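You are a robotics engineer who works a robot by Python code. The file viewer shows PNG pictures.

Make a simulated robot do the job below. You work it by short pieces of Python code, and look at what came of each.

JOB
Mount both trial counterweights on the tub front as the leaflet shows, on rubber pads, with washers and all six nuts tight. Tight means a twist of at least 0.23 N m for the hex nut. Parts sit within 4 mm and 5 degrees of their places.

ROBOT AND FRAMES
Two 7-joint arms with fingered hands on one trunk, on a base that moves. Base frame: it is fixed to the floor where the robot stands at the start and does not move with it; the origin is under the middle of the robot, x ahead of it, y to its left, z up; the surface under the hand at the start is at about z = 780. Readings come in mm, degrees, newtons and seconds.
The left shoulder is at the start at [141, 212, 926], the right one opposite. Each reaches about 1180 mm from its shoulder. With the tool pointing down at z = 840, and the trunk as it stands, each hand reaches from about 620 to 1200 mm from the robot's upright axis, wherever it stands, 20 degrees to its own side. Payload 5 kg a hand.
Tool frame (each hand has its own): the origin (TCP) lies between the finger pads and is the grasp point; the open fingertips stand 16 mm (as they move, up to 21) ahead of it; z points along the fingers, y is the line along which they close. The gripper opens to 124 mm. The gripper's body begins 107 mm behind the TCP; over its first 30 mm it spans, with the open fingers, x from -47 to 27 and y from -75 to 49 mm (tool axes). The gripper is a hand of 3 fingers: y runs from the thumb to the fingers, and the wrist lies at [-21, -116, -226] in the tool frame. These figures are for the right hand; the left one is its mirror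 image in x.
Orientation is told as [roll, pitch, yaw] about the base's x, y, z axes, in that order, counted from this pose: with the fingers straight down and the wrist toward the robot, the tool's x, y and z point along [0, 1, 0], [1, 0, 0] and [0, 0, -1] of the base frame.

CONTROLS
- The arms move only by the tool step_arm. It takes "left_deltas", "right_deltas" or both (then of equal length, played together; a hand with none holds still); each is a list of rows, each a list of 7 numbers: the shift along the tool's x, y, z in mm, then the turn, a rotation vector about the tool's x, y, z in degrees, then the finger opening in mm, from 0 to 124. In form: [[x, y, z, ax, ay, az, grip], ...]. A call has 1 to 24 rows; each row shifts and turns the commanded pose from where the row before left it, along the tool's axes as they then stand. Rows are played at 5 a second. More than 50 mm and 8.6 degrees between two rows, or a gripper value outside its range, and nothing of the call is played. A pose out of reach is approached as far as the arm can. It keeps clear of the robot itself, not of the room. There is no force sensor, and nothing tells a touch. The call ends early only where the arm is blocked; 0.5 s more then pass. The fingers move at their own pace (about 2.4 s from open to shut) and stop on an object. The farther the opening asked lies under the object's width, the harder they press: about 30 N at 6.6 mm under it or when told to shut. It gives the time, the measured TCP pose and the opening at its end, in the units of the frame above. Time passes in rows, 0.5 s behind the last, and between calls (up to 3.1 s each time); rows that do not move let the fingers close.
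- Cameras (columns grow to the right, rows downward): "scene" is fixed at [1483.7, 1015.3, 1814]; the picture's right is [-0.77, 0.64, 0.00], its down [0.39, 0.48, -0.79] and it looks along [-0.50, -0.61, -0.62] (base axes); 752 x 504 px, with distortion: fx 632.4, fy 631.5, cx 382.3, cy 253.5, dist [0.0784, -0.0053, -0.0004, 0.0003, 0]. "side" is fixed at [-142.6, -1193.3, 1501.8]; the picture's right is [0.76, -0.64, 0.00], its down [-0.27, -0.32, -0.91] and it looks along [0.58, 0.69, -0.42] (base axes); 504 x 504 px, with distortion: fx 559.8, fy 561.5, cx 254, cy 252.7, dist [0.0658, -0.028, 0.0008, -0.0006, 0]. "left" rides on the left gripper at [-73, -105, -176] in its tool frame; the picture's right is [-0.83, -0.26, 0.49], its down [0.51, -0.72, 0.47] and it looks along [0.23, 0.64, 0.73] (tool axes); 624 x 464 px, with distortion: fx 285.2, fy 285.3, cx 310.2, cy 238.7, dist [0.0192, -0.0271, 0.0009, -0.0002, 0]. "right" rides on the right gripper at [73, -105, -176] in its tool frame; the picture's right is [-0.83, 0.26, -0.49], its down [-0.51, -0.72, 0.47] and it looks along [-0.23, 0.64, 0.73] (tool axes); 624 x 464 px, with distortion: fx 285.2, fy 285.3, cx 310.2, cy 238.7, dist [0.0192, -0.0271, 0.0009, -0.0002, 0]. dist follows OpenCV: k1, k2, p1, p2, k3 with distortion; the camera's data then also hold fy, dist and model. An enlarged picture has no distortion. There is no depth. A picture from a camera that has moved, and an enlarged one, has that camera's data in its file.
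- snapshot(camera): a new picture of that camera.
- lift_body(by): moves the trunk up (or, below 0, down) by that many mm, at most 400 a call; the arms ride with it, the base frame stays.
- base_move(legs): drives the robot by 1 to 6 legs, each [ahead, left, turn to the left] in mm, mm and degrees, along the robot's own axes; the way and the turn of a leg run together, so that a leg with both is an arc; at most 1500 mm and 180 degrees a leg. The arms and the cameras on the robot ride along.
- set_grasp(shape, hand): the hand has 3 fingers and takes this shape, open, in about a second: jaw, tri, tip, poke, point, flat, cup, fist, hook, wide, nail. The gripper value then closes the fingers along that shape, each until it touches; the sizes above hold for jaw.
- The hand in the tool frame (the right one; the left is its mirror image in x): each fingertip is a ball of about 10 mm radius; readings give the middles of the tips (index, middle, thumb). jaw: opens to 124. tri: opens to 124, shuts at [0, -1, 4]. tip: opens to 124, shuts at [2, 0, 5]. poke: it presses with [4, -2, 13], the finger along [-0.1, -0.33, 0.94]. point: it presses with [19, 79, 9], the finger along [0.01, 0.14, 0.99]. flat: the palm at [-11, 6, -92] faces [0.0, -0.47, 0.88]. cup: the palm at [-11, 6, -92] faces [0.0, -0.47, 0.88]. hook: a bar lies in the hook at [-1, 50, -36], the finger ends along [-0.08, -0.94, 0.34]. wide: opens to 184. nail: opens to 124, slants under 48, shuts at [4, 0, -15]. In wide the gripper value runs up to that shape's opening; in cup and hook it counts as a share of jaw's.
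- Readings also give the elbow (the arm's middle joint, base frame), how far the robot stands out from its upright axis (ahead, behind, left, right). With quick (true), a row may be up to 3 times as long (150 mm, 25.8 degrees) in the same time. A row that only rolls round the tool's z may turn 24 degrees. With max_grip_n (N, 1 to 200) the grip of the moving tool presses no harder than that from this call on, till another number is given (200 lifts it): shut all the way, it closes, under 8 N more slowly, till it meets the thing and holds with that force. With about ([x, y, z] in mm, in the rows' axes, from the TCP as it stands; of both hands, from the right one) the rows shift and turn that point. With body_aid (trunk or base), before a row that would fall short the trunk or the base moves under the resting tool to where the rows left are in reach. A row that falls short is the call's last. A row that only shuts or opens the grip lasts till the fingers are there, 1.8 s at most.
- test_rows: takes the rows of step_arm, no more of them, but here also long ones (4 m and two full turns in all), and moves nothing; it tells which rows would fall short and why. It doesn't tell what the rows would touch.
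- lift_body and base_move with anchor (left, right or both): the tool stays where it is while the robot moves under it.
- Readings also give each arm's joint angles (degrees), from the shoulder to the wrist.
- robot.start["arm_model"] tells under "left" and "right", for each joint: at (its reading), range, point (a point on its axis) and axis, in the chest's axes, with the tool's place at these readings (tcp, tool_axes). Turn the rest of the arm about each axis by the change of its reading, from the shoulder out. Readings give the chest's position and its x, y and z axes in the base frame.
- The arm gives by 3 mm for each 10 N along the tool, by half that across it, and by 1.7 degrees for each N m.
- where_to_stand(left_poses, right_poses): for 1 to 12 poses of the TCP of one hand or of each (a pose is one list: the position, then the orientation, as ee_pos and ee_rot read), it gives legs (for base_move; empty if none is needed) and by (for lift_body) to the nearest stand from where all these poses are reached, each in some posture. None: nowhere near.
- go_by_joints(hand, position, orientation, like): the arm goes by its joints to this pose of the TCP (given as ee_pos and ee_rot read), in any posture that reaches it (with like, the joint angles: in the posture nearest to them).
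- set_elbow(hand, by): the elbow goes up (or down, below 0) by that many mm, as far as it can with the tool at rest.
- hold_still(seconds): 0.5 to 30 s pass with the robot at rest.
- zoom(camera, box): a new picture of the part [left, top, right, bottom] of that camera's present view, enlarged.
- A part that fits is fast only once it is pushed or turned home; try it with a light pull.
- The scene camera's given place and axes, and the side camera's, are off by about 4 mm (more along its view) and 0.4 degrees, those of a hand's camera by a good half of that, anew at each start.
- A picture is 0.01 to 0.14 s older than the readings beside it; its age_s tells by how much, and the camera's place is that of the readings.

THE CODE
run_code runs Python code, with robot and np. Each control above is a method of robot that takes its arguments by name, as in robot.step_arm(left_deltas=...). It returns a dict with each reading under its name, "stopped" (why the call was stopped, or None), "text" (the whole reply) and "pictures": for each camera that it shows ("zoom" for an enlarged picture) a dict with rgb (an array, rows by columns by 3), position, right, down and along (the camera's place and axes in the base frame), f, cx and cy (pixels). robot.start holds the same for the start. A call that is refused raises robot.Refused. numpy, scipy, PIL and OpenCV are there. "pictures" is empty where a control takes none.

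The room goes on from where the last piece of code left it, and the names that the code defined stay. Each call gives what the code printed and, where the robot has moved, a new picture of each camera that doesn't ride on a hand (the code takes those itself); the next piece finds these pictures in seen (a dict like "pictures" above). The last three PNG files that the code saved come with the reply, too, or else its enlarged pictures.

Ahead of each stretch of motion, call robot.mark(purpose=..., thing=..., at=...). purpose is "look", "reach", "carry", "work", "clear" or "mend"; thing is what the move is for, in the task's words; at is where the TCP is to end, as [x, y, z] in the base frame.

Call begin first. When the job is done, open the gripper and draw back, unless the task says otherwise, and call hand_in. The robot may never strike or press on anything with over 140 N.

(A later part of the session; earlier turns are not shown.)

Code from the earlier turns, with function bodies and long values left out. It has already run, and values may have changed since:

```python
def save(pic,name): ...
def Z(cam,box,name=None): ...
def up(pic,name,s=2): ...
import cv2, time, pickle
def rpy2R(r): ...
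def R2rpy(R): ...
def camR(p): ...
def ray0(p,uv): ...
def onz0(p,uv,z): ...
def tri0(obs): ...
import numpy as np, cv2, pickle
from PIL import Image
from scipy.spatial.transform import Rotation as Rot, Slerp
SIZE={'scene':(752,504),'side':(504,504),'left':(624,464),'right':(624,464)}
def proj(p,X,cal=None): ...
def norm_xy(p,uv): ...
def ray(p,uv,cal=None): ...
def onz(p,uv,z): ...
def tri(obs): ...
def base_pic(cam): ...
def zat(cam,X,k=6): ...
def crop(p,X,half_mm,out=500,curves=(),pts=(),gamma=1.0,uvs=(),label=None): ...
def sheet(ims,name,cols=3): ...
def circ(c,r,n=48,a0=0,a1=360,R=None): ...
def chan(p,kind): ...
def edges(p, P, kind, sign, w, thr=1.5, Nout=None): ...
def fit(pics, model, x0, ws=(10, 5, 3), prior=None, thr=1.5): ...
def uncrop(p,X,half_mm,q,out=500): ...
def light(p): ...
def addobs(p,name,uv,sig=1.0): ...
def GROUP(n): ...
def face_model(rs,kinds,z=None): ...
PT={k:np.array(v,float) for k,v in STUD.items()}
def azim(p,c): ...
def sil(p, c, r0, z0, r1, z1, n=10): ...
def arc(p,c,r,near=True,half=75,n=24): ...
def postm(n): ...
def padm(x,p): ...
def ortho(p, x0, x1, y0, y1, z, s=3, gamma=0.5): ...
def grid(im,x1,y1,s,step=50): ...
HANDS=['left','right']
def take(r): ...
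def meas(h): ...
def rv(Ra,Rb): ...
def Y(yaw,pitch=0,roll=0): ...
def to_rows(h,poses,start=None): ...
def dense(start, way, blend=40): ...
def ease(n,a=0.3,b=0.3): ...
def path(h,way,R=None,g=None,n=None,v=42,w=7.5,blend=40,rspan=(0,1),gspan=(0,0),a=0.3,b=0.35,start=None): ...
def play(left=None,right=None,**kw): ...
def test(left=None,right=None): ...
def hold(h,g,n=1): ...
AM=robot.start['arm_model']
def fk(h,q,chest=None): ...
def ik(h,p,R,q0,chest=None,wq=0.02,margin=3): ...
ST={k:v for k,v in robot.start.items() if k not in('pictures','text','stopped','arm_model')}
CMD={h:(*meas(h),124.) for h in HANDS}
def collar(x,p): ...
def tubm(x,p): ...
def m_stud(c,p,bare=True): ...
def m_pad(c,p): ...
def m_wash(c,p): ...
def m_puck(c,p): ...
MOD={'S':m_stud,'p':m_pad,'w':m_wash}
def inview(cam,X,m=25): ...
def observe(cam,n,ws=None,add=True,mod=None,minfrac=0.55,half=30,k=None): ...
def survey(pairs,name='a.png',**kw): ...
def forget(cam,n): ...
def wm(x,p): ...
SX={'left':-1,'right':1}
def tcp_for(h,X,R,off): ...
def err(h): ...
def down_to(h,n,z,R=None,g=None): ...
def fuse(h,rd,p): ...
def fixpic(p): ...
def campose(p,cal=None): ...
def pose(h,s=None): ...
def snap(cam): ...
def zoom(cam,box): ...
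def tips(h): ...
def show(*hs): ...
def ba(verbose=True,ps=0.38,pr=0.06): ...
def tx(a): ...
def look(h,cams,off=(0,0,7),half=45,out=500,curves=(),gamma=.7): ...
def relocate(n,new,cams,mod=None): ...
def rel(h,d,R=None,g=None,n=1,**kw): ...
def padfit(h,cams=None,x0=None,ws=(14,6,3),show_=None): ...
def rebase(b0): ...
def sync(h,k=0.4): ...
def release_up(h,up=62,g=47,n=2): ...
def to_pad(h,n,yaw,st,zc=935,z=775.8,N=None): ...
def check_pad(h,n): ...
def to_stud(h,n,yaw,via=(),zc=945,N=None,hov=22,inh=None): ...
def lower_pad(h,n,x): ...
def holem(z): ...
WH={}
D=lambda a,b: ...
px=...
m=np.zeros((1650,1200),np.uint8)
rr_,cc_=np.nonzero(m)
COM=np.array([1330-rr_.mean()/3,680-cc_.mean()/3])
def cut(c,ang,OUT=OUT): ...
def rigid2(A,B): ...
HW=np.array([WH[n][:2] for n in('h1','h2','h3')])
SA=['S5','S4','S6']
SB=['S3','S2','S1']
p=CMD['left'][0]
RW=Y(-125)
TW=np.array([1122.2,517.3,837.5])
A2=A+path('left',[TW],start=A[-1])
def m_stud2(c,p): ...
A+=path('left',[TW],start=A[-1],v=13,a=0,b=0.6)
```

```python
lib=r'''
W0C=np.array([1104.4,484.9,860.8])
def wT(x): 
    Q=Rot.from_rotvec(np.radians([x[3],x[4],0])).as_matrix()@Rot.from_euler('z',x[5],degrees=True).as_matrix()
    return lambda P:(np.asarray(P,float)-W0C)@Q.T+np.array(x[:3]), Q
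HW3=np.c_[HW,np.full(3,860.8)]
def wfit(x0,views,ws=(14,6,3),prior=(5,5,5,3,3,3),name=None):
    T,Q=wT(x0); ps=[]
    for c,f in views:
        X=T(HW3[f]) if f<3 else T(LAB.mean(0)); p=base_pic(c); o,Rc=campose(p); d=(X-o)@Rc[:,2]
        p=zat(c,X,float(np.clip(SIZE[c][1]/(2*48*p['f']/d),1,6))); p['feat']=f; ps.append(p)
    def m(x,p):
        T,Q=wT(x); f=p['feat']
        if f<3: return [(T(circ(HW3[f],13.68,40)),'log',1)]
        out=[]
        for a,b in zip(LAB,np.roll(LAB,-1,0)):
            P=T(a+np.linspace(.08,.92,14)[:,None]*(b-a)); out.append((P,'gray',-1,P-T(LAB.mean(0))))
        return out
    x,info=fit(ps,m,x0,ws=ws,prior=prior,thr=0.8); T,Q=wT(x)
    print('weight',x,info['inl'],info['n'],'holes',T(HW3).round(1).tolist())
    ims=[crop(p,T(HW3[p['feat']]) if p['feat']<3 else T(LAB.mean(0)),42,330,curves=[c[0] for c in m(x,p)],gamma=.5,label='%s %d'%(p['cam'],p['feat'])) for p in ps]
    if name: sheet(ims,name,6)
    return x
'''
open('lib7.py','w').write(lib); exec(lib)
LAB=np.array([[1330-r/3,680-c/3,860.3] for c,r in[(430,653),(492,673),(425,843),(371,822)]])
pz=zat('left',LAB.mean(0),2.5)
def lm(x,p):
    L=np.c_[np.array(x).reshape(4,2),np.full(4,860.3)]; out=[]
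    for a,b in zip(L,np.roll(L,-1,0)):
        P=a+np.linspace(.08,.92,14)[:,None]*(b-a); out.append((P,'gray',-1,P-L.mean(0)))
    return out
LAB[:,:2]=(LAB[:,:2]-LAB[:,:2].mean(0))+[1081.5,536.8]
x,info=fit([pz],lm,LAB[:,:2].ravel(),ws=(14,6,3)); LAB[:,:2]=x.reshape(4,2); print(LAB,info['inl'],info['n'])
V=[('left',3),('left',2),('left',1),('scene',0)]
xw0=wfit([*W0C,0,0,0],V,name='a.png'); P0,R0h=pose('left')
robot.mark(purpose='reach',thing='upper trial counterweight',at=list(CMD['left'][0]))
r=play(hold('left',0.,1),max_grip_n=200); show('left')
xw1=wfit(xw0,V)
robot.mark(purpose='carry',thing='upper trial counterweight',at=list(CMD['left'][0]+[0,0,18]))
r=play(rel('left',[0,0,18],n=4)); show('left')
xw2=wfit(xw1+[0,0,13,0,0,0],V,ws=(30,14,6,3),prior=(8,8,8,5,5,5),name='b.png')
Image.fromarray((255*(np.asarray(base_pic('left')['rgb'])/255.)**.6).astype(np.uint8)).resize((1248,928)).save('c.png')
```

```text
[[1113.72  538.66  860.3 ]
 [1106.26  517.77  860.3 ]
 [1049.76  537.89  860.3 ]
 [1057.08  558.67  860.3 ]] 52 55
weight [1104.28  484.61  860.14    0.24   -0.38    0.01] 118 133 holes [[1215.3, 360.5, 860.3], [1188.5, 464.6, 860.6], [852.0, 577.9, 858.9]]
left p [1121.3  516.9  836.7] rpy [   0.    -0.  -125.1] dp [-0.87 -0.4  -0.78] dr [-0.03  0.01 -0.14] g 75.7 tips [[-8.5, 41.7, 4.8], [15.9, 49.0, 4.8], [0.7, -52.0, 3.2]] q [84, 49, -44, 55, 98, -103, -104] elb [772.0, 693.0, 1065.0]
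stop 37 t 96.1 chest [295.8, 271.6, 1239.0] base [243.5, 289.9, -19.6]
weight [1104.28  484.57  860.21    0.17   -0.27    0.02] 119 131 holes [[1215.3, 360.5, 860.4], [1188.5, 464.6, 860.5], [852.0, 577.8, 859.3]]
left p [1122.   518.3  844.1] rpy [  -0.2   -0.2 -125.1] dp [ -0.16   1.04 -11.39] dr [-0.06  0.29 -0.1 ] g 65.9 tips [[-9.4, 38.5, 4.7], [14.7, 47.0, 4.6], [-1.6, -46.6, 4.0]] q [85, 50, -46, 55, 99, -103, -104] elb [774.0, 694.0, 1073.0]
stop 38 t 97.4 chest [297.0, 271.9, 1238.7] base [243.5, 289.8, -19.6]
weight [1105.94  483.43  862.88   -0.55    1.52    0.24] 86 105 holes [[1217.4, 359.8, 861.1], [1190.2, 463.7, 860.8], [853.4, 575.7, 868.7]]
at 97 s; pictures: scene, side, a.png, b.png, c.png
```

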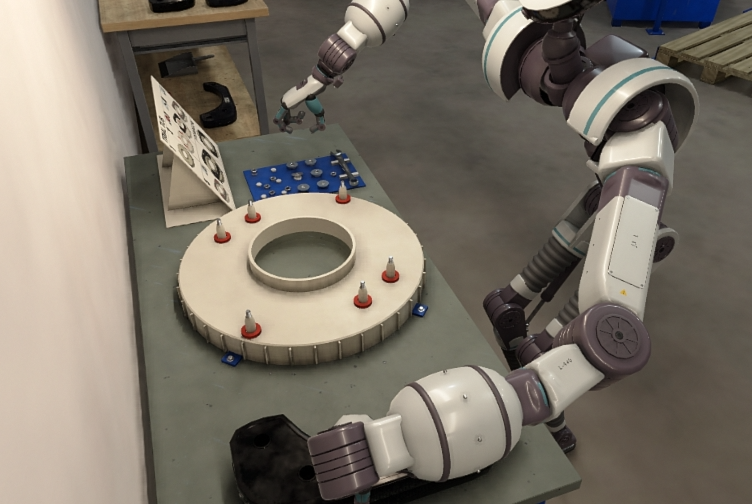

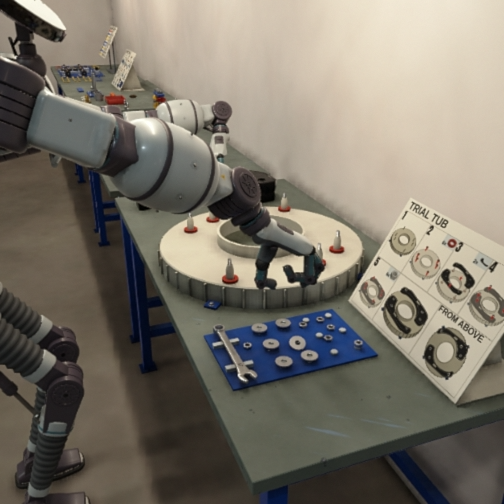

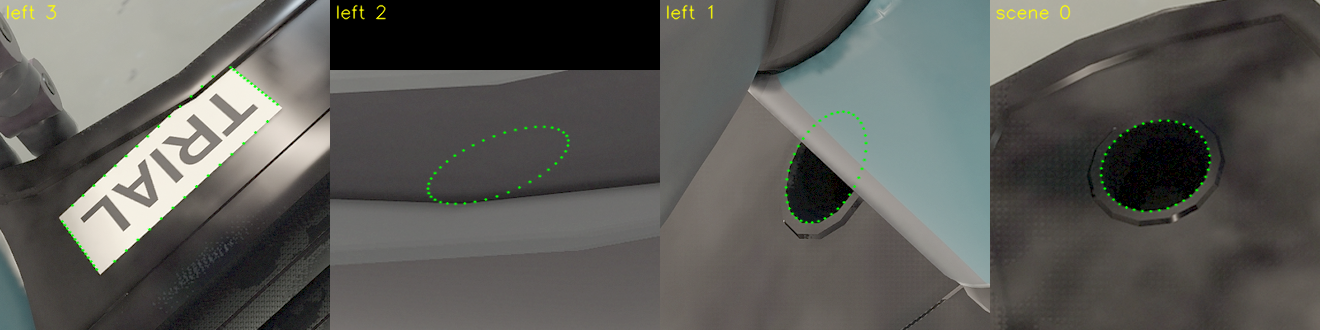

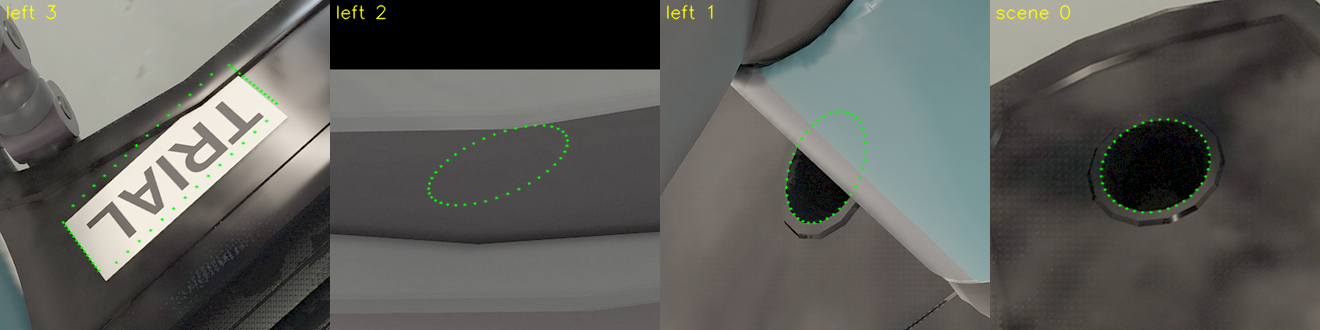

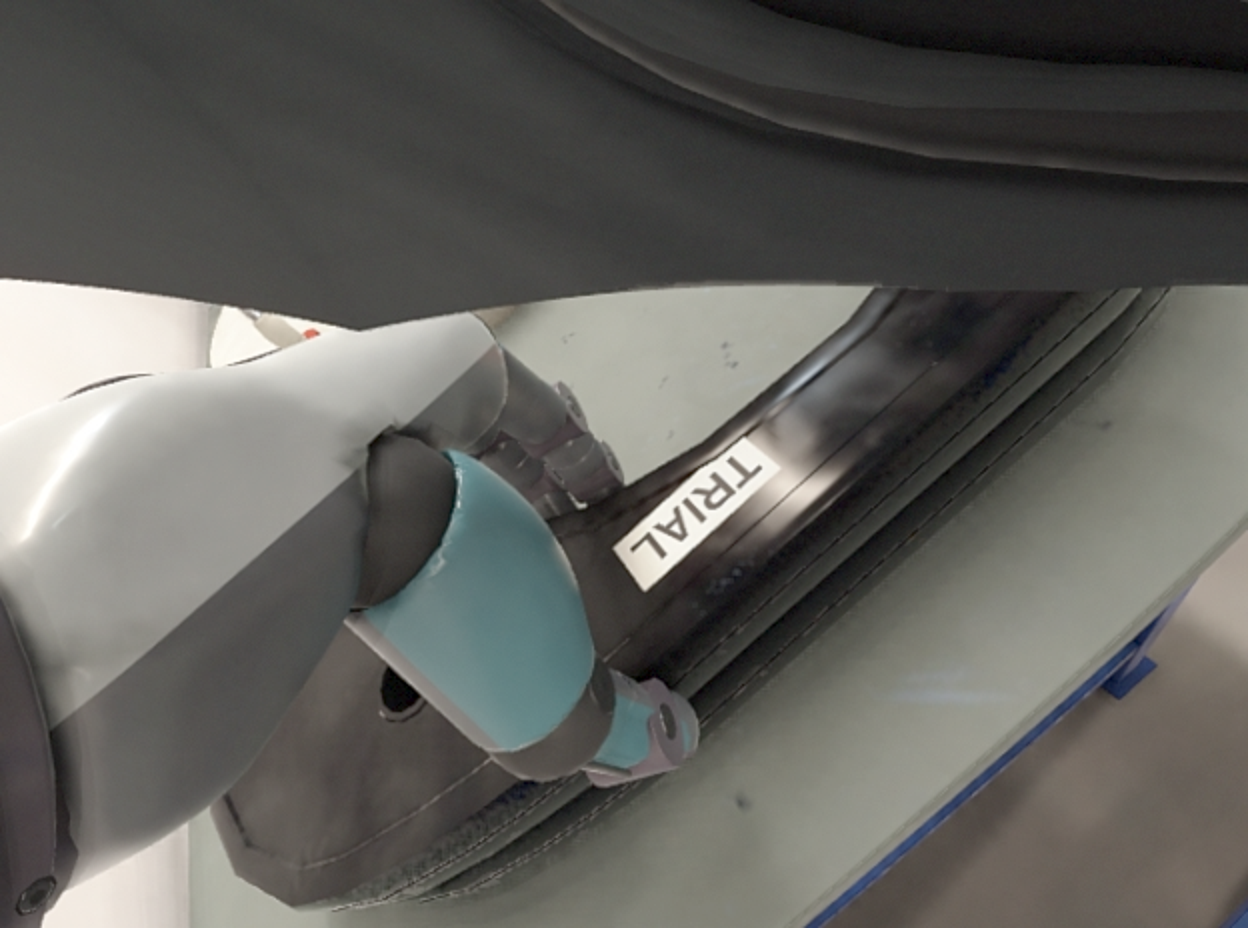

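```python
V=[('left',3),('left',1),('scene',0)]
xw2=wfit(np.array([1106.3,483.5,861,0,0,0.2]),V,ws=(20,10,5,3),prior=(8,8,8,5,5,5),name='b.png')
r=robot.test_rows(left_deltas=[[0,0,0,0,0,0,0]]); print(r['text'])
g=lambda p:(255*(np.asarray(p['rgb'])/255.)**0.5).astype(np.uint8)
Image.fromarray(g(zoom('scene',[420,375,545,459]))).save('a.png')
Image.fromarray(g(zoom('left',[260,150,560,420]))).resize((1248,928)).save('c.png')
```

```text
weight [1106.24  484.01  860.48   -0.36   -0.02    0.02] 101 119 holes [[1217.3, 360.0, 861.3], [1190.5, 464.0, 860.6], [854.0, 577.2, 859.8]]
every row is in reach
left fingertips at the last pose, as now bent (base frame): [[1092.0, 491.0, 850.0], [1107.0, 471.0, 850.0], [1148.0, 557.0, 851.0]]
at 97 s; pictures: scene, side, b.png, a.png, c.png
```

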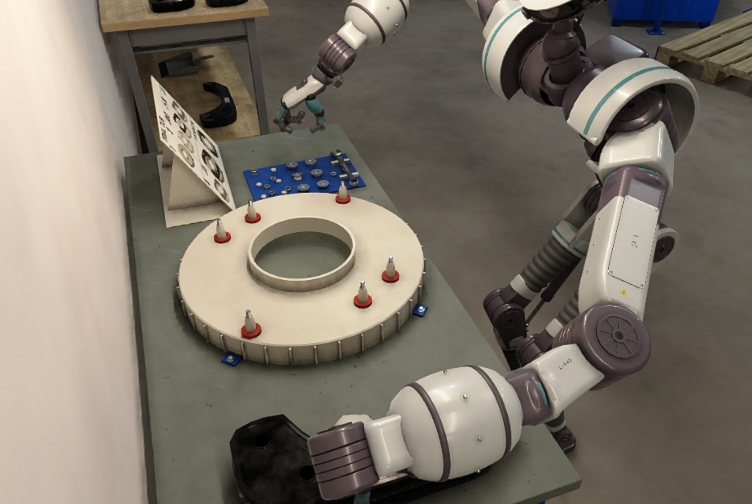

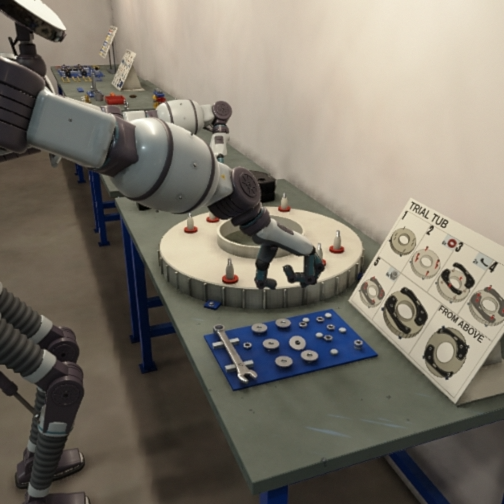

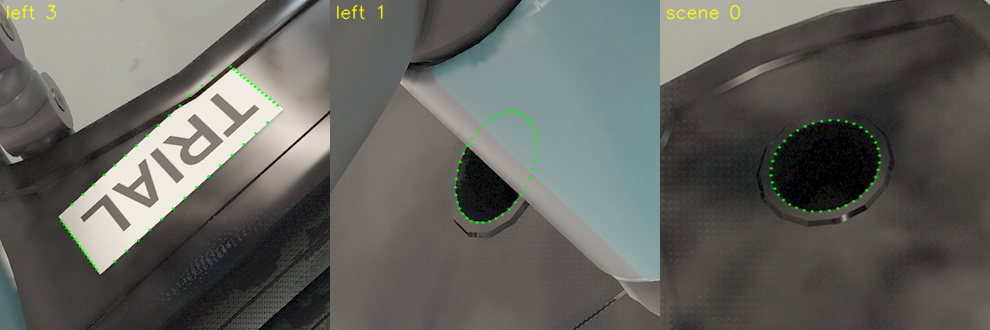

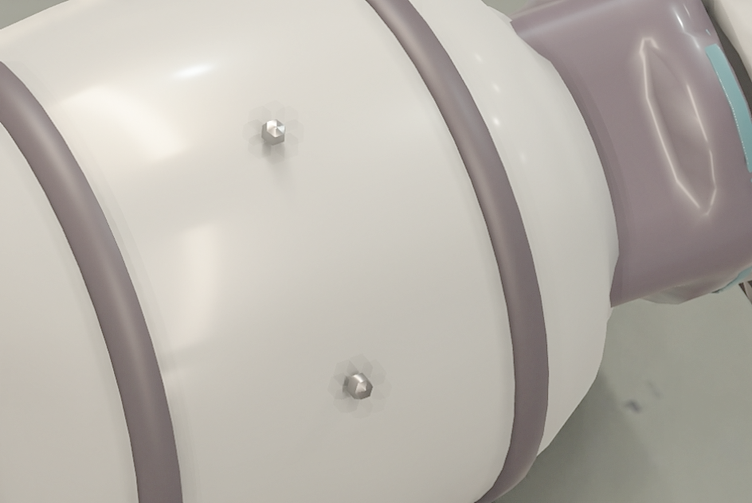

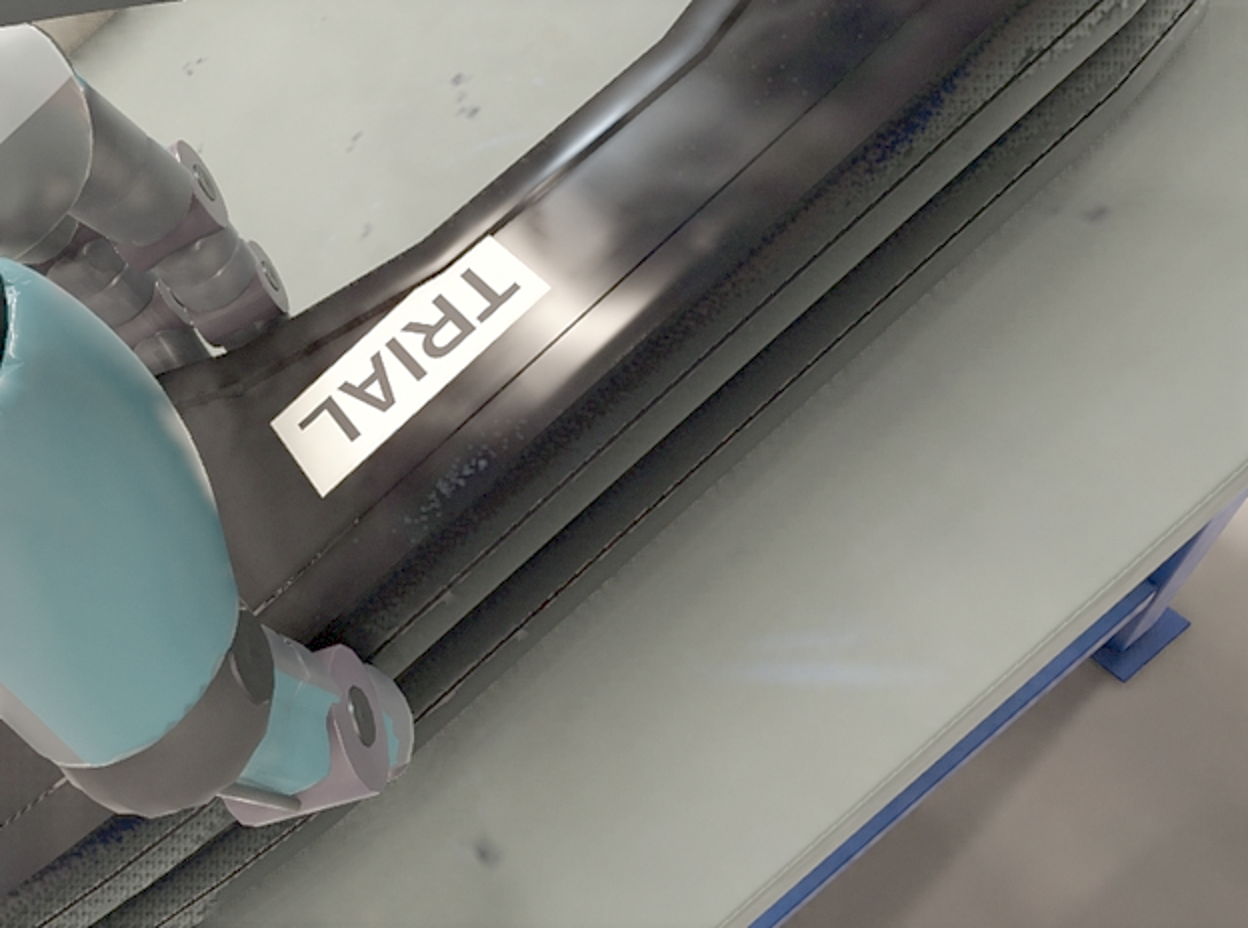

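```python
robot.mark(purpose='work',thing='upper trial counterweight',at=list(CMD['left'][0]+[0,0,4]))
r=play(rel('left',[0,0,4],n=2)); show('left')
xw3=wfit(xw2,V,ws=(20,10,5,3),prior=(8,8,8,5,5,5),name='b.png')
```

```text
left p [1123.5  518.1  848.4] rpy [  -0.1   -0.2 -125. ] dp [  1.31   0.76 -11.07] dr [-0.14  0.2  -0.04] g 64.9 tips [[-9.4, 38.5, 4.7], [14.7, 47.0, 4.6], [-1.6, -46.6, 4.0]] q [85, 50, -46, 55, 99, -103, -104] elb [775.0, 693.0, 1073.0]
stop 39 t 98.1 chest [296.5, 272.0, 1238.8] base [243.5, 289.9, -19.6]
weight [1108.91  483.59  860.78   -0.14    0.19   -0.62] 113 117 holes [[1218.6, 358.3, 860.7], [1192.9, 462.6, 860.6], [857.7, 579.6, 861.4]]
at 98 s; pictures: scene, side, b.png
```

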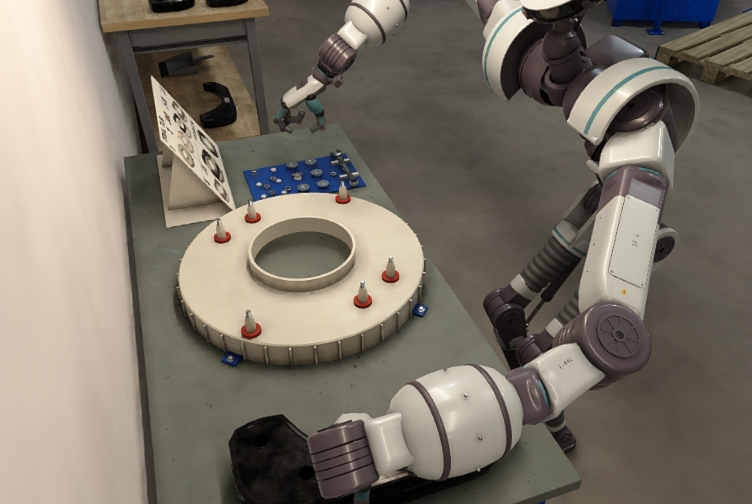

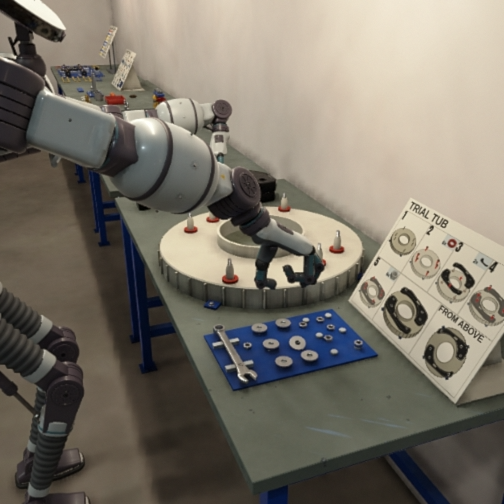

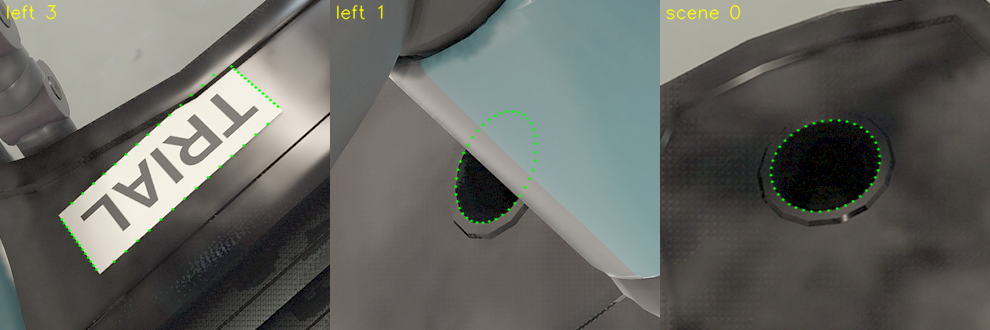

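```python
lib=r'''
def rodr(a,t):
    K=np.array([[0,-a[2],a[1]],[a[2],0,-a[0]],[-a[1],a[0],0]]); return np.eye(3)+np.sin(t)[:,None,None]*K+(1-np.cos(t))[:,None,None]*(K@K)
def bfk(h,q):
    m=AM[h]; N=len(q); R=np.tile(np.eye(3),(N,1,1)); t=np.zeros((N,3)); C=[];A=[]
    for i in range(7):
        a=np.array(m['axis'][i]); a=a/np.linalg.norm(a); c=np.array(m['point'][i]); C.append(R@c+t); A.append(R@a)
        Q=rodr(a,np.radians(q[:,i]-m['at'][i])); t=np.einsum('nij,nj->ni',R,c-Q@c)+t; R=R@Q
    U,_,Vt=np.linalg.svd(np.array(m['tool_axes']).T)
    return R@np.array(m['tcp'])+t,R@(U@Vt),np.stack(C,1),np.stack(A,1)
def bik(h,P,R,q,it=50,center=0.03,margin=2):
    rg=np.array(AM[h]['range']); mid=rg.mean(1); hw=(rg[:,1]-rg[:,0])/2; q=q.copy()
    for k in range(it):
        p,Q,C,A=bfk(h,q); e=np.c_[(P-p)/300,Rot.from_matrix(R@Q.transpose(0,2,1)).as_rotvec()]
        J=np.concatenate([np.cross(A,(p[:,None]-C)/300),A],2).transpose(0,2,1)
        Ji=J.transpose(0,2,1)@np.linalg.inv(J@J.transpose(0,2,1)+1e-3*np.eye(6))
        u=(q-mid)/hw; g=-center*(4*u**7+0.3*u)*(k<it-8)*3
        d=np.einsum('nij,nj->ni',Ji,e-np.einsum('nij,nj->ni',J,g))+g
        d/=np.maximum(1,abs(d).max(1,keepdims=True)/0.35); q=np.clip(q+np.degrees(d),rg[:,0]+margin,rg[:,1]-margin)
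    p,Q,C,A=bfk(h,q); e=np.linalg.norm(P-p,axis=1)+3*np.degrees(Rot.from_matrix(R@Q.transpose(0,2,1)).magnitude())
    return q,e,C,np.minimum(q-rg[:,0],rg[:,1]-q)
TH=np.radians(-19.6); UV=np.array([[np.cos(TH),np.sin(TH)],[-np.sin(TH),np.cos(TH)]])
def chest_of(B,z=1239.):
    # B: (N,3) of u, v, heading (world degrees)
    B=np.atleast_2d(B).astype(float); f=(z-939.)/300; Rz=Rot.from_euler('z',B[:,2:3],degrees=True).as_matrix()
    p=np.c_[B[:,:2]@UV,np.zeros(len(B))]+Rz@np.array([127-71*f,0,z]); return p,Rz@Rot.from_euler('y',44.1-16.1*f,degrees=True).as_matrix()
def solve(h,P,R,B,z=1239.,q0=None,it=50):
    cp,cR=chest_of(B,z); N=len(cp); P=np.broadcast_to(P,(N,3)); R=np.broadcast_to(R,(N,3,3))
    Pl=np.einsum('nji,nj->ni',cR,P-cp); Rl=cR.transpose(0,2,1)@R
    if q0 is None:
        yaw=np.degrees(np.arctan2(R[:,1,1],R[:,0,1]))-np.atleast_2d(B)[:,2]; yaw=(yaw+180)%360-180
        q0=np.tile([70.,50,-45,100,40,-80,50],(N,1)); q0[:,6]=np.clip(50-SX[h]*yaw,-160,160)
    q,e,C,m=bik(h,Pl,Rl,np.broadcast_to(q0,(N,7)).astype(float),it)
    return q,e,np.einsum('nij,nkj->nki',cR,C)+cp[:,None],m
def balls(h,C,P,R):
    # spheres that cover an arm: (N,K,3),(K,)
    N=len(C); P=np.broadcast_to(P,(N,3)); R=np.broadcast_to(R,(N,3,3)); S,E,W=C[:,1],C[:,3],C[:,5]; s=SX[h]
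    L=[(S+(E-S)*t,65) for t in(.5,.75,1)]+[(E+(W-E)*t,r) for t,r in((.2,55),(.4,60),(.55,78),(.7,78),(.85,58),(1,58))]
    L+=[(P+R@np.array([x*s,y,z],float),r) for x,y,z,r in((-12,-75,-175,42),(-10,-35,-125,42),(-8,15,-95,38),(73,-105,-176,30),(35,-100,-185,20))]
    return np.stack([l[0] for l in L],1),np.array([l[1] for l in L],float)
def gap(a,b): return (np.linalg.norm(a[0][:,:,None]-b[0][:,None],axis=-1)-a[1][:,None]-b[1][None]).min((1,2))
def ty(a): return Rot.from_rotvec([0,np.radians(a),0]).as_matrix()
def Rz_(a): return Rot.from_euler('z',a,degrees=True).as_matrix()
'''
open('lib8.py','w').write(lib); exec(lib)
print('base uv',UV@np.array(ST['robot x, y, heading'][:2]))
GF=np.array([1216,416.]);GN=np.array([985,574.])
def wpose(S):
    th,Q,t=rigid2(HW,[PT[n] for n in S]); return th,Q,t
B=np.array([(u,v,hd) for u in(0,70,140,210) for v in range(0,1300,100) for hd in(-65,-50,-35,-20,-5,10,25)],float)
import itertools
t0=time.time()
for nm,S,hF,hN in(('A',SA,'left','right'),('B',SB,'right','left')):
    th,Q,t=wpose(S)
    for ph in('pick','place'):
        sol={}
        for h,G,yw in((hF,GF,9),(hN,GN,76.5)):
            for side in(0,180):
                P=np.array([*G,835.]) if ph=='pick' else np.array([*(Q@G+t),915.]); R=Y(yw+side+(0 if ph=='pick' else th))
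                q,e,C,m=solve(h,P,R,B); sol[(h,side)]=(q,e,balls(h,C,P,R),m)
        for sF,sN in itertools.product((0,180),(0,180)):
            a,b=sol[(hF,sF)],sol[(hN,sN)]; g=gap(a[2],b[2]); mg=np.minimum(a[3].min(1),b[3].min(1)); mg=np.minimum(mg,np.minimum(a[0][:,3],b[0][:,3])-35)
            sc=np.where((a[1]<2)&(b[1]<2),np.minimum(mg,g/2),-99); i=sc.argmax()
            print(nm,ph,'F thumb','in' if sF==0 else 'out','N thumb','in' if sN==0 else 'out','ok',(sc>5).sum(),'best',B[i],round(sc[i]),'gap',round(g[i]),a[0][i].round().astype(int),b[0][i].round().astype(int))
print(time.time()-t0)
```

```text
base uv [132.14 354.78]
A pick F thumb in N thumb in ok 0 best [ 140. 1200.  -65.] 5 gap 9 [ 98  35 -77  72  39 -99 108] [ 95   7 -75  72 101 -87 -80]
A pick F thumb in N thumb out ok 3 best [ 210. 1100.  -65.] 9 gap 18 [ 102   49  -88   96   47 -101  121] [ 117   -6 -110  105   66 -103  151]
A pick F thumb out N thumb in ok 32 best [ 210. 1000.  -65.] 24 gap 168 [ 82  57 -54  76 108 -91 -93] [ 90   4 -80  94  92 -78 -57]
A pick F thumb out N thumb out ok 8 best [ 210. 1200.  -65.] 13 gap 95 [ 93  34 -58  52 101 -93 -93] [ 116    5 -109  106   59 -102  142]
A place F thumb in N thumb in ok 0 best [  0. 200.  10.] 5 gap 9 [ 129   -6 -118   74  100 -102  164] [ 103   67  -83  110  116 -101 -112]
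A place F thumb in N thumb out ok 9 best [ 0.  0. 10.] 12 gap 99 [ 126   10 -114   74   85 -103  150] [102  52 -85 132  41 -98 100]
A place F thumb out N thumb in ok 76 best [210.   0.  -5.] 26 gap 168 [ 57  68 -29 118  97 -71 -41] [103  25 -86 115 114 -89 -82]
A place F thumb out N thumb out ok 151 best [  0. 800. -50.] 39 gap 201 [ 84  32 -55 103  48 -76  25] [ 81  42 -43  87  66 -70  -7]
B pick F thumb in N thumb in ok 46 best [  0. 400.  25.] 6 gap 11 [ 85  32 -39  56  33 -64  27] [ 102   -8  -85   54   38 -100  111]
B pick F thumb in N thumb out ok 149 best [ 70. 800.  -5.] 41 gap 94 [ 78  35 -43  81  45 -66  15] [ 82  23 -61  94  81 -74 -40]
B pick F thumb out N thumb in ok 6 best [210. 600.  25.] 9 gap 112 [ 109   49  -96   69  111 -106 -143] [ 119   -3 -111  102   72 -103  158]
B pick F thumb out N thumb out ok 17 best [210. 700.  25.] 10 gap 175 [ 107   60  -95   79  109 -105 -145] [ 87  10 -76  98  87 -76 -48]
B place F thumb in N thumb in ok 104 best [  0. 100. -20.] 6 gap 11 [ 106    6  -78   51   38 -100  101] [ 93  21 -43  56  32 -70  27]
B place F thumb in N thumb out ok 18 best [210. 500. -65.] 12 gap 94 [102  -2 -77  70  33 -92  81] [ 104   58  -79   70  117 -103 -114]
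B place F thumb out N thumb in ok 52 best [210.   0.  10.] 32 gap 122 [ 77  58 -44  95 103 -83 -61] [ 90  11 -57  78  38 -75  30]
B place F thumb out N thumb out ok 6 best [210. 300. -35.] 8 gap 175 [104  21 -74  62 111 -96 -92] [ 114   32  -94   59  118 -107 -129]
3.5935657024383545
at 98 s; pictures: none, as the robot has not moved
```

```python
B=np.array([(u,v,hd) for u in(20,80,140,200) for v in range(100,1201,75) for hd in(-65,-55,-45,-35,-20,-5,5,15,25)],float)
def Rg(yw,side,lean,th=0):
    # lean>0: the wrist leans toward the weight's wide end (about the pinch axis)
    d=np.radians(yw); ax=np.array([np.cos(d),np.sin(d),0])
    return Rz_(th)@Rot.from_rotvec(ax*np.radians(lean)).as_matrix()@Y(yw+side)
print('check lean', -Rg(76.5,0,15)[:,2], -Rg(9,0,15)[:,2])
RES={}
t0=time.time()
for zc in(1239.,1340.):
  for nm,S,hF,hN in(('A',SA,'left','right'),('B',SB,'right','left')):
    th,Q,t=wpose(S); sol={}
    for ph in('pick','place'):
        for h,G,yw in((hF,GF,9),(hN,GN,76.5)):
            for side in(0,180):
                for lean in(-15,0,15):
                    P=np.array([*G,820.]) if ph=='pick' else np.array([*(Q@G+t),915.]); R=Rg(yw,side,lean,0 if ph=='pick' else th)
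                    q,e,C,m=solve(h,P,R,B,zc,it=36); sol[(ph,h,side,lean)]=(q,e,balls(h,C,P,R),m)
    out=[]
    for sF,sN,lF,lN in itertools.product((0,180),(0,180),(-15,0,15),(-15,0,15)):
        sc={}
        for ph in('pick','place'):
            a,b=sol[(ph,hF,sF,lF)],sol[(ph,hN,sN,lN)]; g=gap(a[2],b[2]); mg=np.minimum(a[3].min(1),b[3].min(1)); mg=np.minimum(mg,np.minimum(a[0][:,3],b[0][:,3])-35)
            sc[ph]=np.where((a[1]<2)&(b[1]<2),np.minimum(mg,g/3),-99)
        RES[(zc,nm,sF,sN,lF,lN)]=sc
        i=np.nonzero(sc['pick']>=12)[0]; j=np.nonzero(sc['place']>=12)[0]
        if len(i) and len(j):
            Dm=np.linalg.norm((B[i][:,None]-B[j][None])*[1,1,5],axis=-1); a,b=np.unravel_index(Dm.argmin(),Dm.shape)
            out.append((round(Dm[a,b]),sF,sN,lF,lN,B[i[a]].tolist(),B[j[b]].tolist(),len(i),len(j)))
    print(zc,nm)
    for o in sorted(out)[:9]: print('  ',o)
    for o in sorted(out):
        if o[3]==0 and o[4]==0: print('  upright',o)
print(time.time()-t0)
```

```text
check lean [ 0.25 -0.06  0.97] [ 0.04 -0.26  0.97]
1239.0 A
   (0, 180, 180, -15, 15, [200.0, 1075.0, -55.0], [200.0, 1075.0, -55.0], 3, 125)
   (0, 180, 180, 0, 15, [200.0, 1000.0, -45.0], [200.0, 1000.0, -45.0], 3, 148)
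   (75, 180, 0, -15, -15, [200.0, 550.0, -20.0], [200.0, 550.0, -5.0], 60, 60)
   (75, 180, 0, -15, 0, [200.0, 550.0, -20.0], [200.0, 550.0, -5.0], 53, 63)
   (75, 180, 0, -15, 15, [200.0, 625.0, -20.0], [200.0, 625.0, -5.0], 46, 48)
   (75, 180, 0, 0, 0, [200.0, 625.0, -20.0], [200.0, 625.0, -5.0], 33, 65)
   (75, 180, 0, 0, 15, [200.0, 625.0, -20.0], [200.0, 625.0, -5.0], 28, 51)
   (106, 180, 0, 0, -15, [200.0, 625.0, -20.0], [200.0, 550.0, -5.0], 37, 63)
   (200, 180, 0, 15, 15, [200.0, 775.0, -45.0], [200.0, 775.0, -5.0], 9, 53)
  upright (75, 180, 0, 0, 0, [200.0, 625.0, -20.0], [200.0, 625.0, -5.0], 33, 65)
1239.0 B
   (0, 0, 0, 15, -15, [200.0, 250.0, 15.0], [200.0, 250.0, 15.0], 12, 138)
   (108, 0, 180, 15, -15, [140.0, 625.0, -35.0], [200.0, 550.0, -45.0], 204, 15)
   (117, 0, 0, 0, -15, [140.0, 250.0, 15.0], [80.0, 250.0, -5.0], 8, 115)
   (125, 0, 180, -15, -15, [200.0, 475.0, -20.0], [200.0, 475.0, -45.0], 214, 9)
   (125, 0, 180, 0, -15, [200.0, 475.0, -20.0], [200.0, 475.0, -45.0], 215, 13)
1340.0 A
   (75, 180, 180, -15, -15, [200.0, 1075.0, -55.0], [200.0, 1000.0, -55.0], 3, 176)
   (90, 180, 180, 0, -15, [200.0, 1075.0, -65.0], [200.0, 1000.0, -55.0], 1, 206)
   (150, 180, 0, -15, -15, [200.0, 550.0, -35.0], [200.0, 550.0, -5.0], 33, 85)
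   (150, 180, 0, -15, 0, [200.0, 625.0, -35.0], [200.0, 625.0, -5.0], 27, 102)
   (150, 180, 0, -15, 15, [200.0, 625.0, -35.0], [200.0, 625.0, -5.0], 21, 89)
   (150, 180, 0, 0, -15, [200.0, 550.0, -35.0], [200.0, 550.0, -5.0], 22, 85)
   (150, 180, 0, 0, 0, [200.0, 625.0, -35.0], [200.0, 625.0, -5.0], 16, 101)
   (150, 180, 0, 0, 15, [200.0, 625.0, -35.0], [200.0, 625.0, -5.0], 13, 90)
   (200, 180, 0, 15, 15, [200.0, 700.0, -45.0], [200.0, 700.0, -5.0], 3, 90)
  upright (150, 180, 0, 0, 0, [200.0, 625.0, -35.0], [200.0, 625.0, -5.0], 16, 101)
1340.0 B
   (0, 0, 0, 0, -15, [200.0, 325.0, 5.0], [200.0, 325.0, 5.0], 14, 94)
   (0, 0, 0, 15, -15, [200.0, 250.0, 15.0], [200.0, 250.0, 15.0], 15, 120)
   (125, 0, 180, 0, -15, [200.0, 475.0, -20.0], [200.0, 475.0, -45.0], 186, 11)
   (125, 0, 180, 15, -15, [200.0, 475.0, -20.0], [200.0, 475.0, -45.0], 166, 15)
   (146, 0, 180, -15, -15, [200.0, 550.0, -20.0], [200.0, 475.0, -45.0], 190, 7)
   (168, 0, 180, 0, 0, [200.0, 625.0, -35.0], [200.0, 550.0, -65.0], 169, 5)
   (168, 0, 180, 15, 0, [200.0, 625.0, -35.0], [200.0, 550.0, -65.0], 148, 7)
   (190, 0, 180, -15, 0, [200.0, 550.0, -20.0], [200.0, 475.0, -55.0], 174, 2)
  upright (168, 0, 180, 0, 0, [200.0, 625.0, -35.0], [200.0, 550.0, -65.0], 169, 5)
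27.547889232635498
at 98 s; pictures: none, as the robot has not moved
```

```python
def eval_path(nm,hF,hN,sF,sN,lF,lN,B,zc=1239.,z0=837.,lead=0.,bulge=0.,gn=GN,yn=76.5):
    th,Q,t=wpose(SA if nm=='A' else SB); c0=W0C[:2]; c1=Q@c0+t; qs={}; MG=[];GP=[];QS=[]
    for s,z in [(0,z0),(0.15,z0+70),(.3,935),(.45,935),(.6,935),(.8,935),(1,935),(1,866)]:
        a=th*(s+lead*4*s*(1-s)*0.25); c=c0+(c1-c0)*s+UV[0]*bulge*4*s*(1-s); bs=[];mg=[]
        for h,G,yw,sd,ln in((hF,GF,9,sF,lF),(hN,gn,yn,sN,lN)):
            P=np.r_[c+Rz_(a)[:2,:2]@(G-c0),z]; R=Rg(yw,sd,ln,a)
            q,e,C,m=solve(h,P,R,B,zc,q0=qs.get(h),it=36 if h not in qs else 18); qs[h]=q; bs.append(balls(h,C,P,R))
            mg.append(np.where(e<2,np.minimum(m.min(1),q[:,3]-35),-99))
        MG.append(np.minimum(*mg)); GP.append(gap(*bs)); QS.append(np.c_[qs[hF],qs[hN]])
    return np.array(MG),np.array(GP),np.array(QS)
BA_=np.array([(u,v,hd) for u in(160,200,240) for v in range(450,801,50) for hd in(-30,-20,-15,-10,-5,0)],float)
BB_=np.array([(u,v,hd) for u in(160,200,240) for v in range(150,501,50) for hd in(-10,0,5,10,15,20)],float)
for zc in(1239.,1310.):
  for nm,hF,hN,sF,sN,BX,leans in(('A','left','right',180,0,BA_,[(0,0),(-10,0),(0,-10),(-10,-10)]),('B','right','left',0,0,BB_,[(0,-10),(10,-10),(12,-15),(0,-15)])):
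    for lF,lN in leans:
        MG,GP,QS=eval_path(nm,hF,hN,sF,sN,lF,lN,BX,zc,837. if nm=='A' else 800.); sc=np.minimum(MG.min(0),GP.min(0)/3); i=sc.argmax()
        print(zc,nm,lF,lN,BX[i],round(sc[i],1),'margins',MG[:,i].round(),'gap',GP[:,i].min().round(),'n>10',(sc>10).sum())
        if (lF,lN) in((0,0),(10,-10)): print(QS[[0,3,6,7],i].round().astype(int))
```

```text
1239.0 A 0 0 [240. 700. -15.] 8.8 margins [15. 15. 10.  9. 10. 13. 13. 14.] gap 119.0 n>10 0
[[ 104   17  -84   57  111 -100 -115   75   26  -64  118   65  -73  -14]
 [  98   24  -72   94  101  -77  -51   77   67  -55  135  112  -85  -69]
 [  96    6  -82  121   47  -79   44   50  104  -41  123  106 -102 -158]
 [  90    7  -86  119   40  -75   42   39  101  -38  121  101  -95 -158]]
1239.0 A -10 0 [200. 650. -10.] 10.0 margins [10. 21. 14. 12. 12. 15. 14. 19.] gap 90.0 n>10 0
1239.0 A 0 -10 [160. 500. -30.] 8.0 margins [ 8. 14. 22. 28. 26. 18.  8. 11.] gap 50.0 n>10 0
1239.0 A -10 -10 [200. 600. -10.] 8.3 margins [ 9. 18. 11.  8.  9. 14. 15. 16.] gap 95.0 n>10 0
1239.0 B 0 -10 [200. 300.  15.] 10.3 margins [10. 12. 15. 12. 12. 11. 12. 12.] gap 41.0 n>10 1
1239.0 B 10 -10 [200. 250.  15.] 13.0 margins [13. 14. 17. 16. 14. 13. 16. 16.] gap 47.0 n>10 14
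[[  83   12  -49   62   26  -65   47   81   37  -65   99   24 -102  114]
 [  76   49  -45  111   30  -99   88  100   28  -78  106   38  -92   97]
 [  60   92  -44  126   51  -98  135  101   -7  -77   74   46  -68   55]
 [  53   89  -45  124   45  -94  139   95   -7  -78   71   42  -64   54]]
1239.0 B 12 -15 [200. 250.  15.] 14.3 margins [15. 15. 17. 17. 15. 14. 17. 17.] gap 66.0 n>10 20
1239.0 B 0 -15 [200. 300.  15.] 10.9 margins [11. 11. 14. 12. 12. 11. 13. 13.] gap 57.0 n>10 3
1310.0 A 0 0 [240. 700. -15.] 11.1 margins [11. 21. 15. 13. 15. 16. 13. 15.] gap 102.0 n>10 3
[[  95   12  -81   46  104 -100 -122   64   25  -63  112   62  -71  -22]
 [  89   23  -71   89   97  -76  -57   68   65  -58  131  105  -82  -74]
 [  81    7  -81  117   39  -78   36   52   96  -50  119   98 -102 -157]
 [  75    8  -84  114   34  -73   33   45   92  -50  115   93  -97 -157]]
1310.0 A -10 0 [240. 700. -15.] 13.3 margins [18. 21. 15. 13. 15. 16. 13. 15.] gap 115.0 n>10 6
1310.0 A 0 -10 [240. 550. -15.] 10.4 margins [11. 18. 16. 11. 10. 13. 14. 18.] gap 85.0 n>10 3
1310.0 A -10 -10 [240. 550. -15.] 10.4 margins [15. 23. 16. 11. 10. 13. 11. 15.] gap 105.0 n>10 2
1310.0 B 0 -10 [240. 300.  15.] 11.3 margins [13. 12. 13. 12. 11. 13. 15. 14.] gap 41.0 n>10 4
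1310.0 B 10 -10 [200. 250.  15.] 13.7 margins [16. 17. 17. 20. 16. 14. 14. 14.] gap 47.0 n>10 14
[[ 79   8 -49  51  25 -56  45  67  31 -56  92  13 -97 107]
 [ 62  43 -38 106  21 -95  83  81  24 -65 101  24 -92  86]
 [ 36  85 -29 122  43 -97 136  89  -9 -73  68  39 -65  49]
 [ 32  80 -30 118  37 -94 136  85  -9 -75  64  36 -60  48]]
1310.0 B 12 -15 [200. 250.  15.] 14.8 margins [17. 19. 19. 21. 17. 15. 15. 15.] gap 66.0 n>10 18
1310.0 B 0 -15 [240. 300.  15.] 11.3 margins [16. 14. 14. 12. 11. 13. 16. 15.] gap 57.0 n>10 7
at 98 s; pictures: none, as the robot has not moved
```

```python
B=np.array([(u,v,hd) for u in(100,150,200,240) for v in range(150,1001,50) for hd in range(-55,26,10)],float)
def sc_pose(nm,ph,sF,sN,lF,lN,B,zc=1239.):
    hF,hN=('left','right') if nm=='A' else('right','left'); th,Q,t=wpose(SA if nm=='A' else SB); out=[]
    for z in([837.,935.] if ph=='pick' and nm=='A' else [800.,935.] if ph=='pick' else [935.]):
        bs=[];mg=[];qq=[]
        for h,G,yw,sd,ln in((hF,GF,9,sF,lF),(hN,GN,76.5,sN,lN)):
            P=np.array([*G,z]) if ph=='pick' else np.array([*(Q@G+t),z]); R=Rg(yw,sd,ln,0 if ph=='pick' else th)
            q,e,C,m=solve(h,P,R,B,zc,it=40); bs.append(balls(h,C,P,R)); mg.append(np.where(e<2,np.minimum(m.min(1),q[:,3]-35),-99)); qq.append(q)
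        out.append(np.minimum(np.minimum(*mg),gap(*bs)/2.5))
    return np.min(out,0),np.hstack(qq)
def top(sc,qq=None,k=4,near=None,wn=0):
    s=sc-(wn*np.linalg.norm((B-near)*[1,1,5],axis=1) if near is not None else 0)
    for i in np.argsort(-s)[:k]: print('    ',B[i],round(sc[i],1),'' if qq is None else qq[i].round().astype(int))
SC={}
for key in [('A','pick',180,0,0,0),('A','place',180,0,0,0),('A','pick',180,0,-8,0),('A','place',180,0,-8,0),('B','pick',0,0,8,-12),('B','place',0,0,8,-12),('B','pick',0,180,0,0),('B','place',0,180,0,0)]:
    SC[key]=sc_pose(*key,B); print(key); top(*SC[key],k=3)
print('X'); top(*SC[('A','pick',180,0,0,0)],near=np.array([170,400,0]),wn=0.02)
print('Y'); top(np.minimum(SC[('A','place',180,0,0,0)][0],SC[('B','pick',0,0,8,-12)][0]),k=6)
print('Z'); top(*SC[('B','place',0,0,8,-12)],near=np.array([130,330,-20]),wn=0.05)
```

```text
('A', 'pick', 180, 0, 0, 0)
     [ 240. 1000.  -55.] 20.6 [ 97  48 -65  79 112 -94 -85  94  17 -73 109  97 -79 -44]
     [240. 950. -55.] 20.1 [ 96  53 -64  82 113 -95 -87  94  12 -74 109  94 -78 -40]
     [ 240. 1000.  -45.] 19.8 [103  34 -71  71 112 -95 -88  91  28 -68 115  95 -79 -41]
('A', 'place', 180, 0, 0, 0)
     [100. 550.   5.] 22.0 [  92    1  -75  105   61  -72   10   51  110  -47  121  116  -93 -149]
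     [150. 150.  -5.] 21.2 [ 74  53 -45 121  85 -74 -21 107  45 -86 121 118 -94 -94]
     [100. 500.   5.] 20.7 [  91    6  -73  107   63  -73    7   43  107  -37  123  118  -93 -142]
('A', 'pick', 180, 0, -8, 0)
     [ 240. 1000.  -55.] 24.3 [ 91  50 -57  84 108 -91 -88  94  17 -73 109  97 -79 -44]
     [240. 950. -55.] 23.7 [ 88  55 -55  87 110 -91 -90  94  12 -74 109  94 -78 -40]
     [ 240. 1000.  -45.] 23.5 [ 98  36 -64  76 108 -92 -90  91  28 -68 115  95 -79 -41]
('A', 'place', 180, 0, -8, 0)
     [100. 550.   5.] 22.0 [  93    1  -77  108   53  -74   12   51  110  -47  121  116  -93 -149]
     [100. 500.   5.] 20.7 [  91    6  -74  111   55  -75    8   43  107  -37  123  118  -93 -142]
     [150. 600.  -5.] 19.9 [  92    6  -77  116   47  -79   24   36  107  -30  122  114  -95 -150]
('B', 'pick', 0, 0, 8, -12)
     [240. 150.  25.] 17.2 [ 93  16 -49  65  29 -77  53  98  36 -71  96  35 -98 106]
     [200. 150.  25.] 16.0 [ 94  15 -47  58  29 -74  48  98  30 -69  90  33 -98 104]
     [150. 200.  25.] 16.0 [ 93  20 -45  59  31 -73  44 100  24 -74  86  34 -99 108]
('B', 'place', 0, 0, 8, -12)
     [240. 850. -45.] 20.7 [ 90  35 -43  65  31 -76  54  96   2 -62  65  23 -88  86]
     [240. 550. -55.] 20.7 [ 95  19 -66  87  31 -92  84  84  53 -57 112  36 -92  93]
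     [240. 550. -35.] 20.7 [ 92  47 -64 101  37 -94  93  91  26 -64  99  31 -91  85]
('B', 'pick', 0, 180, 0, 0)
     [100. 850.  -5.] 37.8 [ 82  44 -44  91  53 -73  18  90  21 -63 102  83 -76 -27]
     [ 100. 1000.  -15.] 37.8 [ 84  41 -43  84  59 -71   4  89  18 -64 102  75 -75 -15]
     [100. 950. -15.] 37.8 [ 85  38 -44  85  56 -72   8  88  23 -62 105  77 -75 -17]
('B', 'place', 0, 180, 0, 0)
     [240. 500. -55.] 12.3 [ 105   15  -80   85   40  -96   90  109   46  -83   70  118 -103 -111]
     [240. 550. -55.] 12.2 [ 102   17  -75   83   36  -95   83  109   40  -83   65  118 -103 -110]
     [240. 450. -55.] 12.0 [ 108   13  -86   86   44  -97   96  109   51  -84   74  119 -103 -112]
X
     [240. 850. -45.] 18.3 [101  49 -71  81 115 -97 -93  93  12 -74 112  87 -75 -28]
     [240. 800. -45.] 17.4 [100  54 -71  84 116 -98 -95  93   7 -76 110  85 -74 -24]
     [240. 750. -35.] 16.0 [ 106   45  -78   78  117  -99 -100   91   12  -73  113   80  -74  -17]
     [240. 800. -35.] 16.9 [105  40 -78  76 116 -98 -98  91  17 -71 116  82 -75 -20]
Y
     [100. 300.  15.] 13.0 
     [100. 350.  25.] 11.5 
     [100. 250.  25.] 11.4 
     [100. 300.  25.] 11.1 
     [150. 300.   5.] 11.0 
     [100. 350.  15.] 9.9 
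Z
     [100. 350. -25.] 17.1 [101  35 -74  88  38 -98 104  88  23 -50  82  33 -79  57]
     [100. 400. -25.] 18.4 [ 98  38 -69  88  36 -97  99  89  19 -51  79  31 -79  59]
     [100. 350. -15.] 16.4 [ 99  49 -72  95  40 -99 107  91  10 -53  74  32 -76  53]
     [150. 350. -25.] 16.0 [104  40 -79  97  42 -99 110  86  27 -53  92  34 -82  63]
at 98 s; pictures: none, as the robot has not moved
```

```python
BA_=np.array([(u,v,hd) for u in(180,210,240,260) for v in range(550,801,50) for hd in(-25,-20,-15,-10,-5,0)],float)
best=[]
for zc in(1239.,1300.):
  for lF,lN in[(0,0),(-6,0)]:
    for lead,bulge in[(0,0),(0,50),(-0.6,40),(0.6,40)]:
        MG,GP,QS=eval_path('A','left','right',180,0,lF,lN,BA_,zc,837.,lead,bulge); sc=np.minimum(MG.min(0),GP.min(0)/3); i=sc.argmax()
        print(zc,lF,lN,lead,bulge,BA_[i],round(sc[i],1),MG[:,i].round(),GP[:,i].min().round())
```

```text
1239.0 0 0 0 0 [240. 700. -15.] 8.8 [15. 15. 10.  9. 10. 13. 13. 14.] 119.0
1239.0 0 0 0 50 [240. 650. -10.] 12.7 [13. 17. 15. 13. 13. 15. 16. 18.] 100.0
1239.0 0 0 -0.6 40 [240. 700. -15.] 10.4 [15. 17. 12. 10. 11. 16. 13. 14.] 119.0
1239.0 0 0 0.6 40 [260. 650. -10.] 11.6 [14. 16. 13. 13. 13. 12. 13. 16.] 111.0
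1239.0 -6 0 0 0 [210. 650. -10.] 10.5 [11. 19. 13. 10. 11. 14. 16. 19.] 91.0
1239.0 -6 0 0 50 [240. 650. -10.] 13.2 [15. 19. 15. 13. 13. 15. 16. 18.] 108.0
1239.0 -6 0 -0.6 40 [210. 650. -10.] 10.9 [11. 16. 15. 12. 12. 15. 16. 19.] 91.0
1239.0 -6 0 0.6 40 [240. 650.  -5.] 13.6 [14. 16. 14. 14. 14. 14. 15. 17.] 97.0
1300.0 0 0 0 0 [240. 700. -15.] 12.7 [13. 20. 14. 13. 14. 16. 13. 15.] 104.0
1300.0 0 0 0 50 [260. 700. -15.] 14.8 [16. 20. 17. 17. 18. 15. 15. 15.] 116.0
1300.0 0 0 -0.6 40 [240. 700. -15.] 13.0 [13. 18. 16. 14. 15. 19. 14. 15.] 104.0
1300.0 0 0 0.6 40 [260. 650. -10.] 14.3 [14. 21. 17. 17. 17. 15. 17. 20.] 98.0
1300.0 -6 0 0 0 [240. 700. -15.] 12.7 [17. 20. 14. 13. 14. 16. 13. 15.] 112.0
1300.0 -6 0 0 50 [260. 700. -15.] 14.8 [19. 20. 17. 17. 18. 15. 15. 15.] 123.0
1300.0 -6 0 -0.6 40 [240. 700. -15.] 13.8 [17. 20. 16. 14. 15. 19. 14. 15.] 112.0
1300.0 -6 0 0.6 40 [260. 650. -10.] 15.3 [17. 21. 17. 17. 17. 15. 17. 20.] 104.0
at 98 s; pictures: none, as the robot has not moved
```

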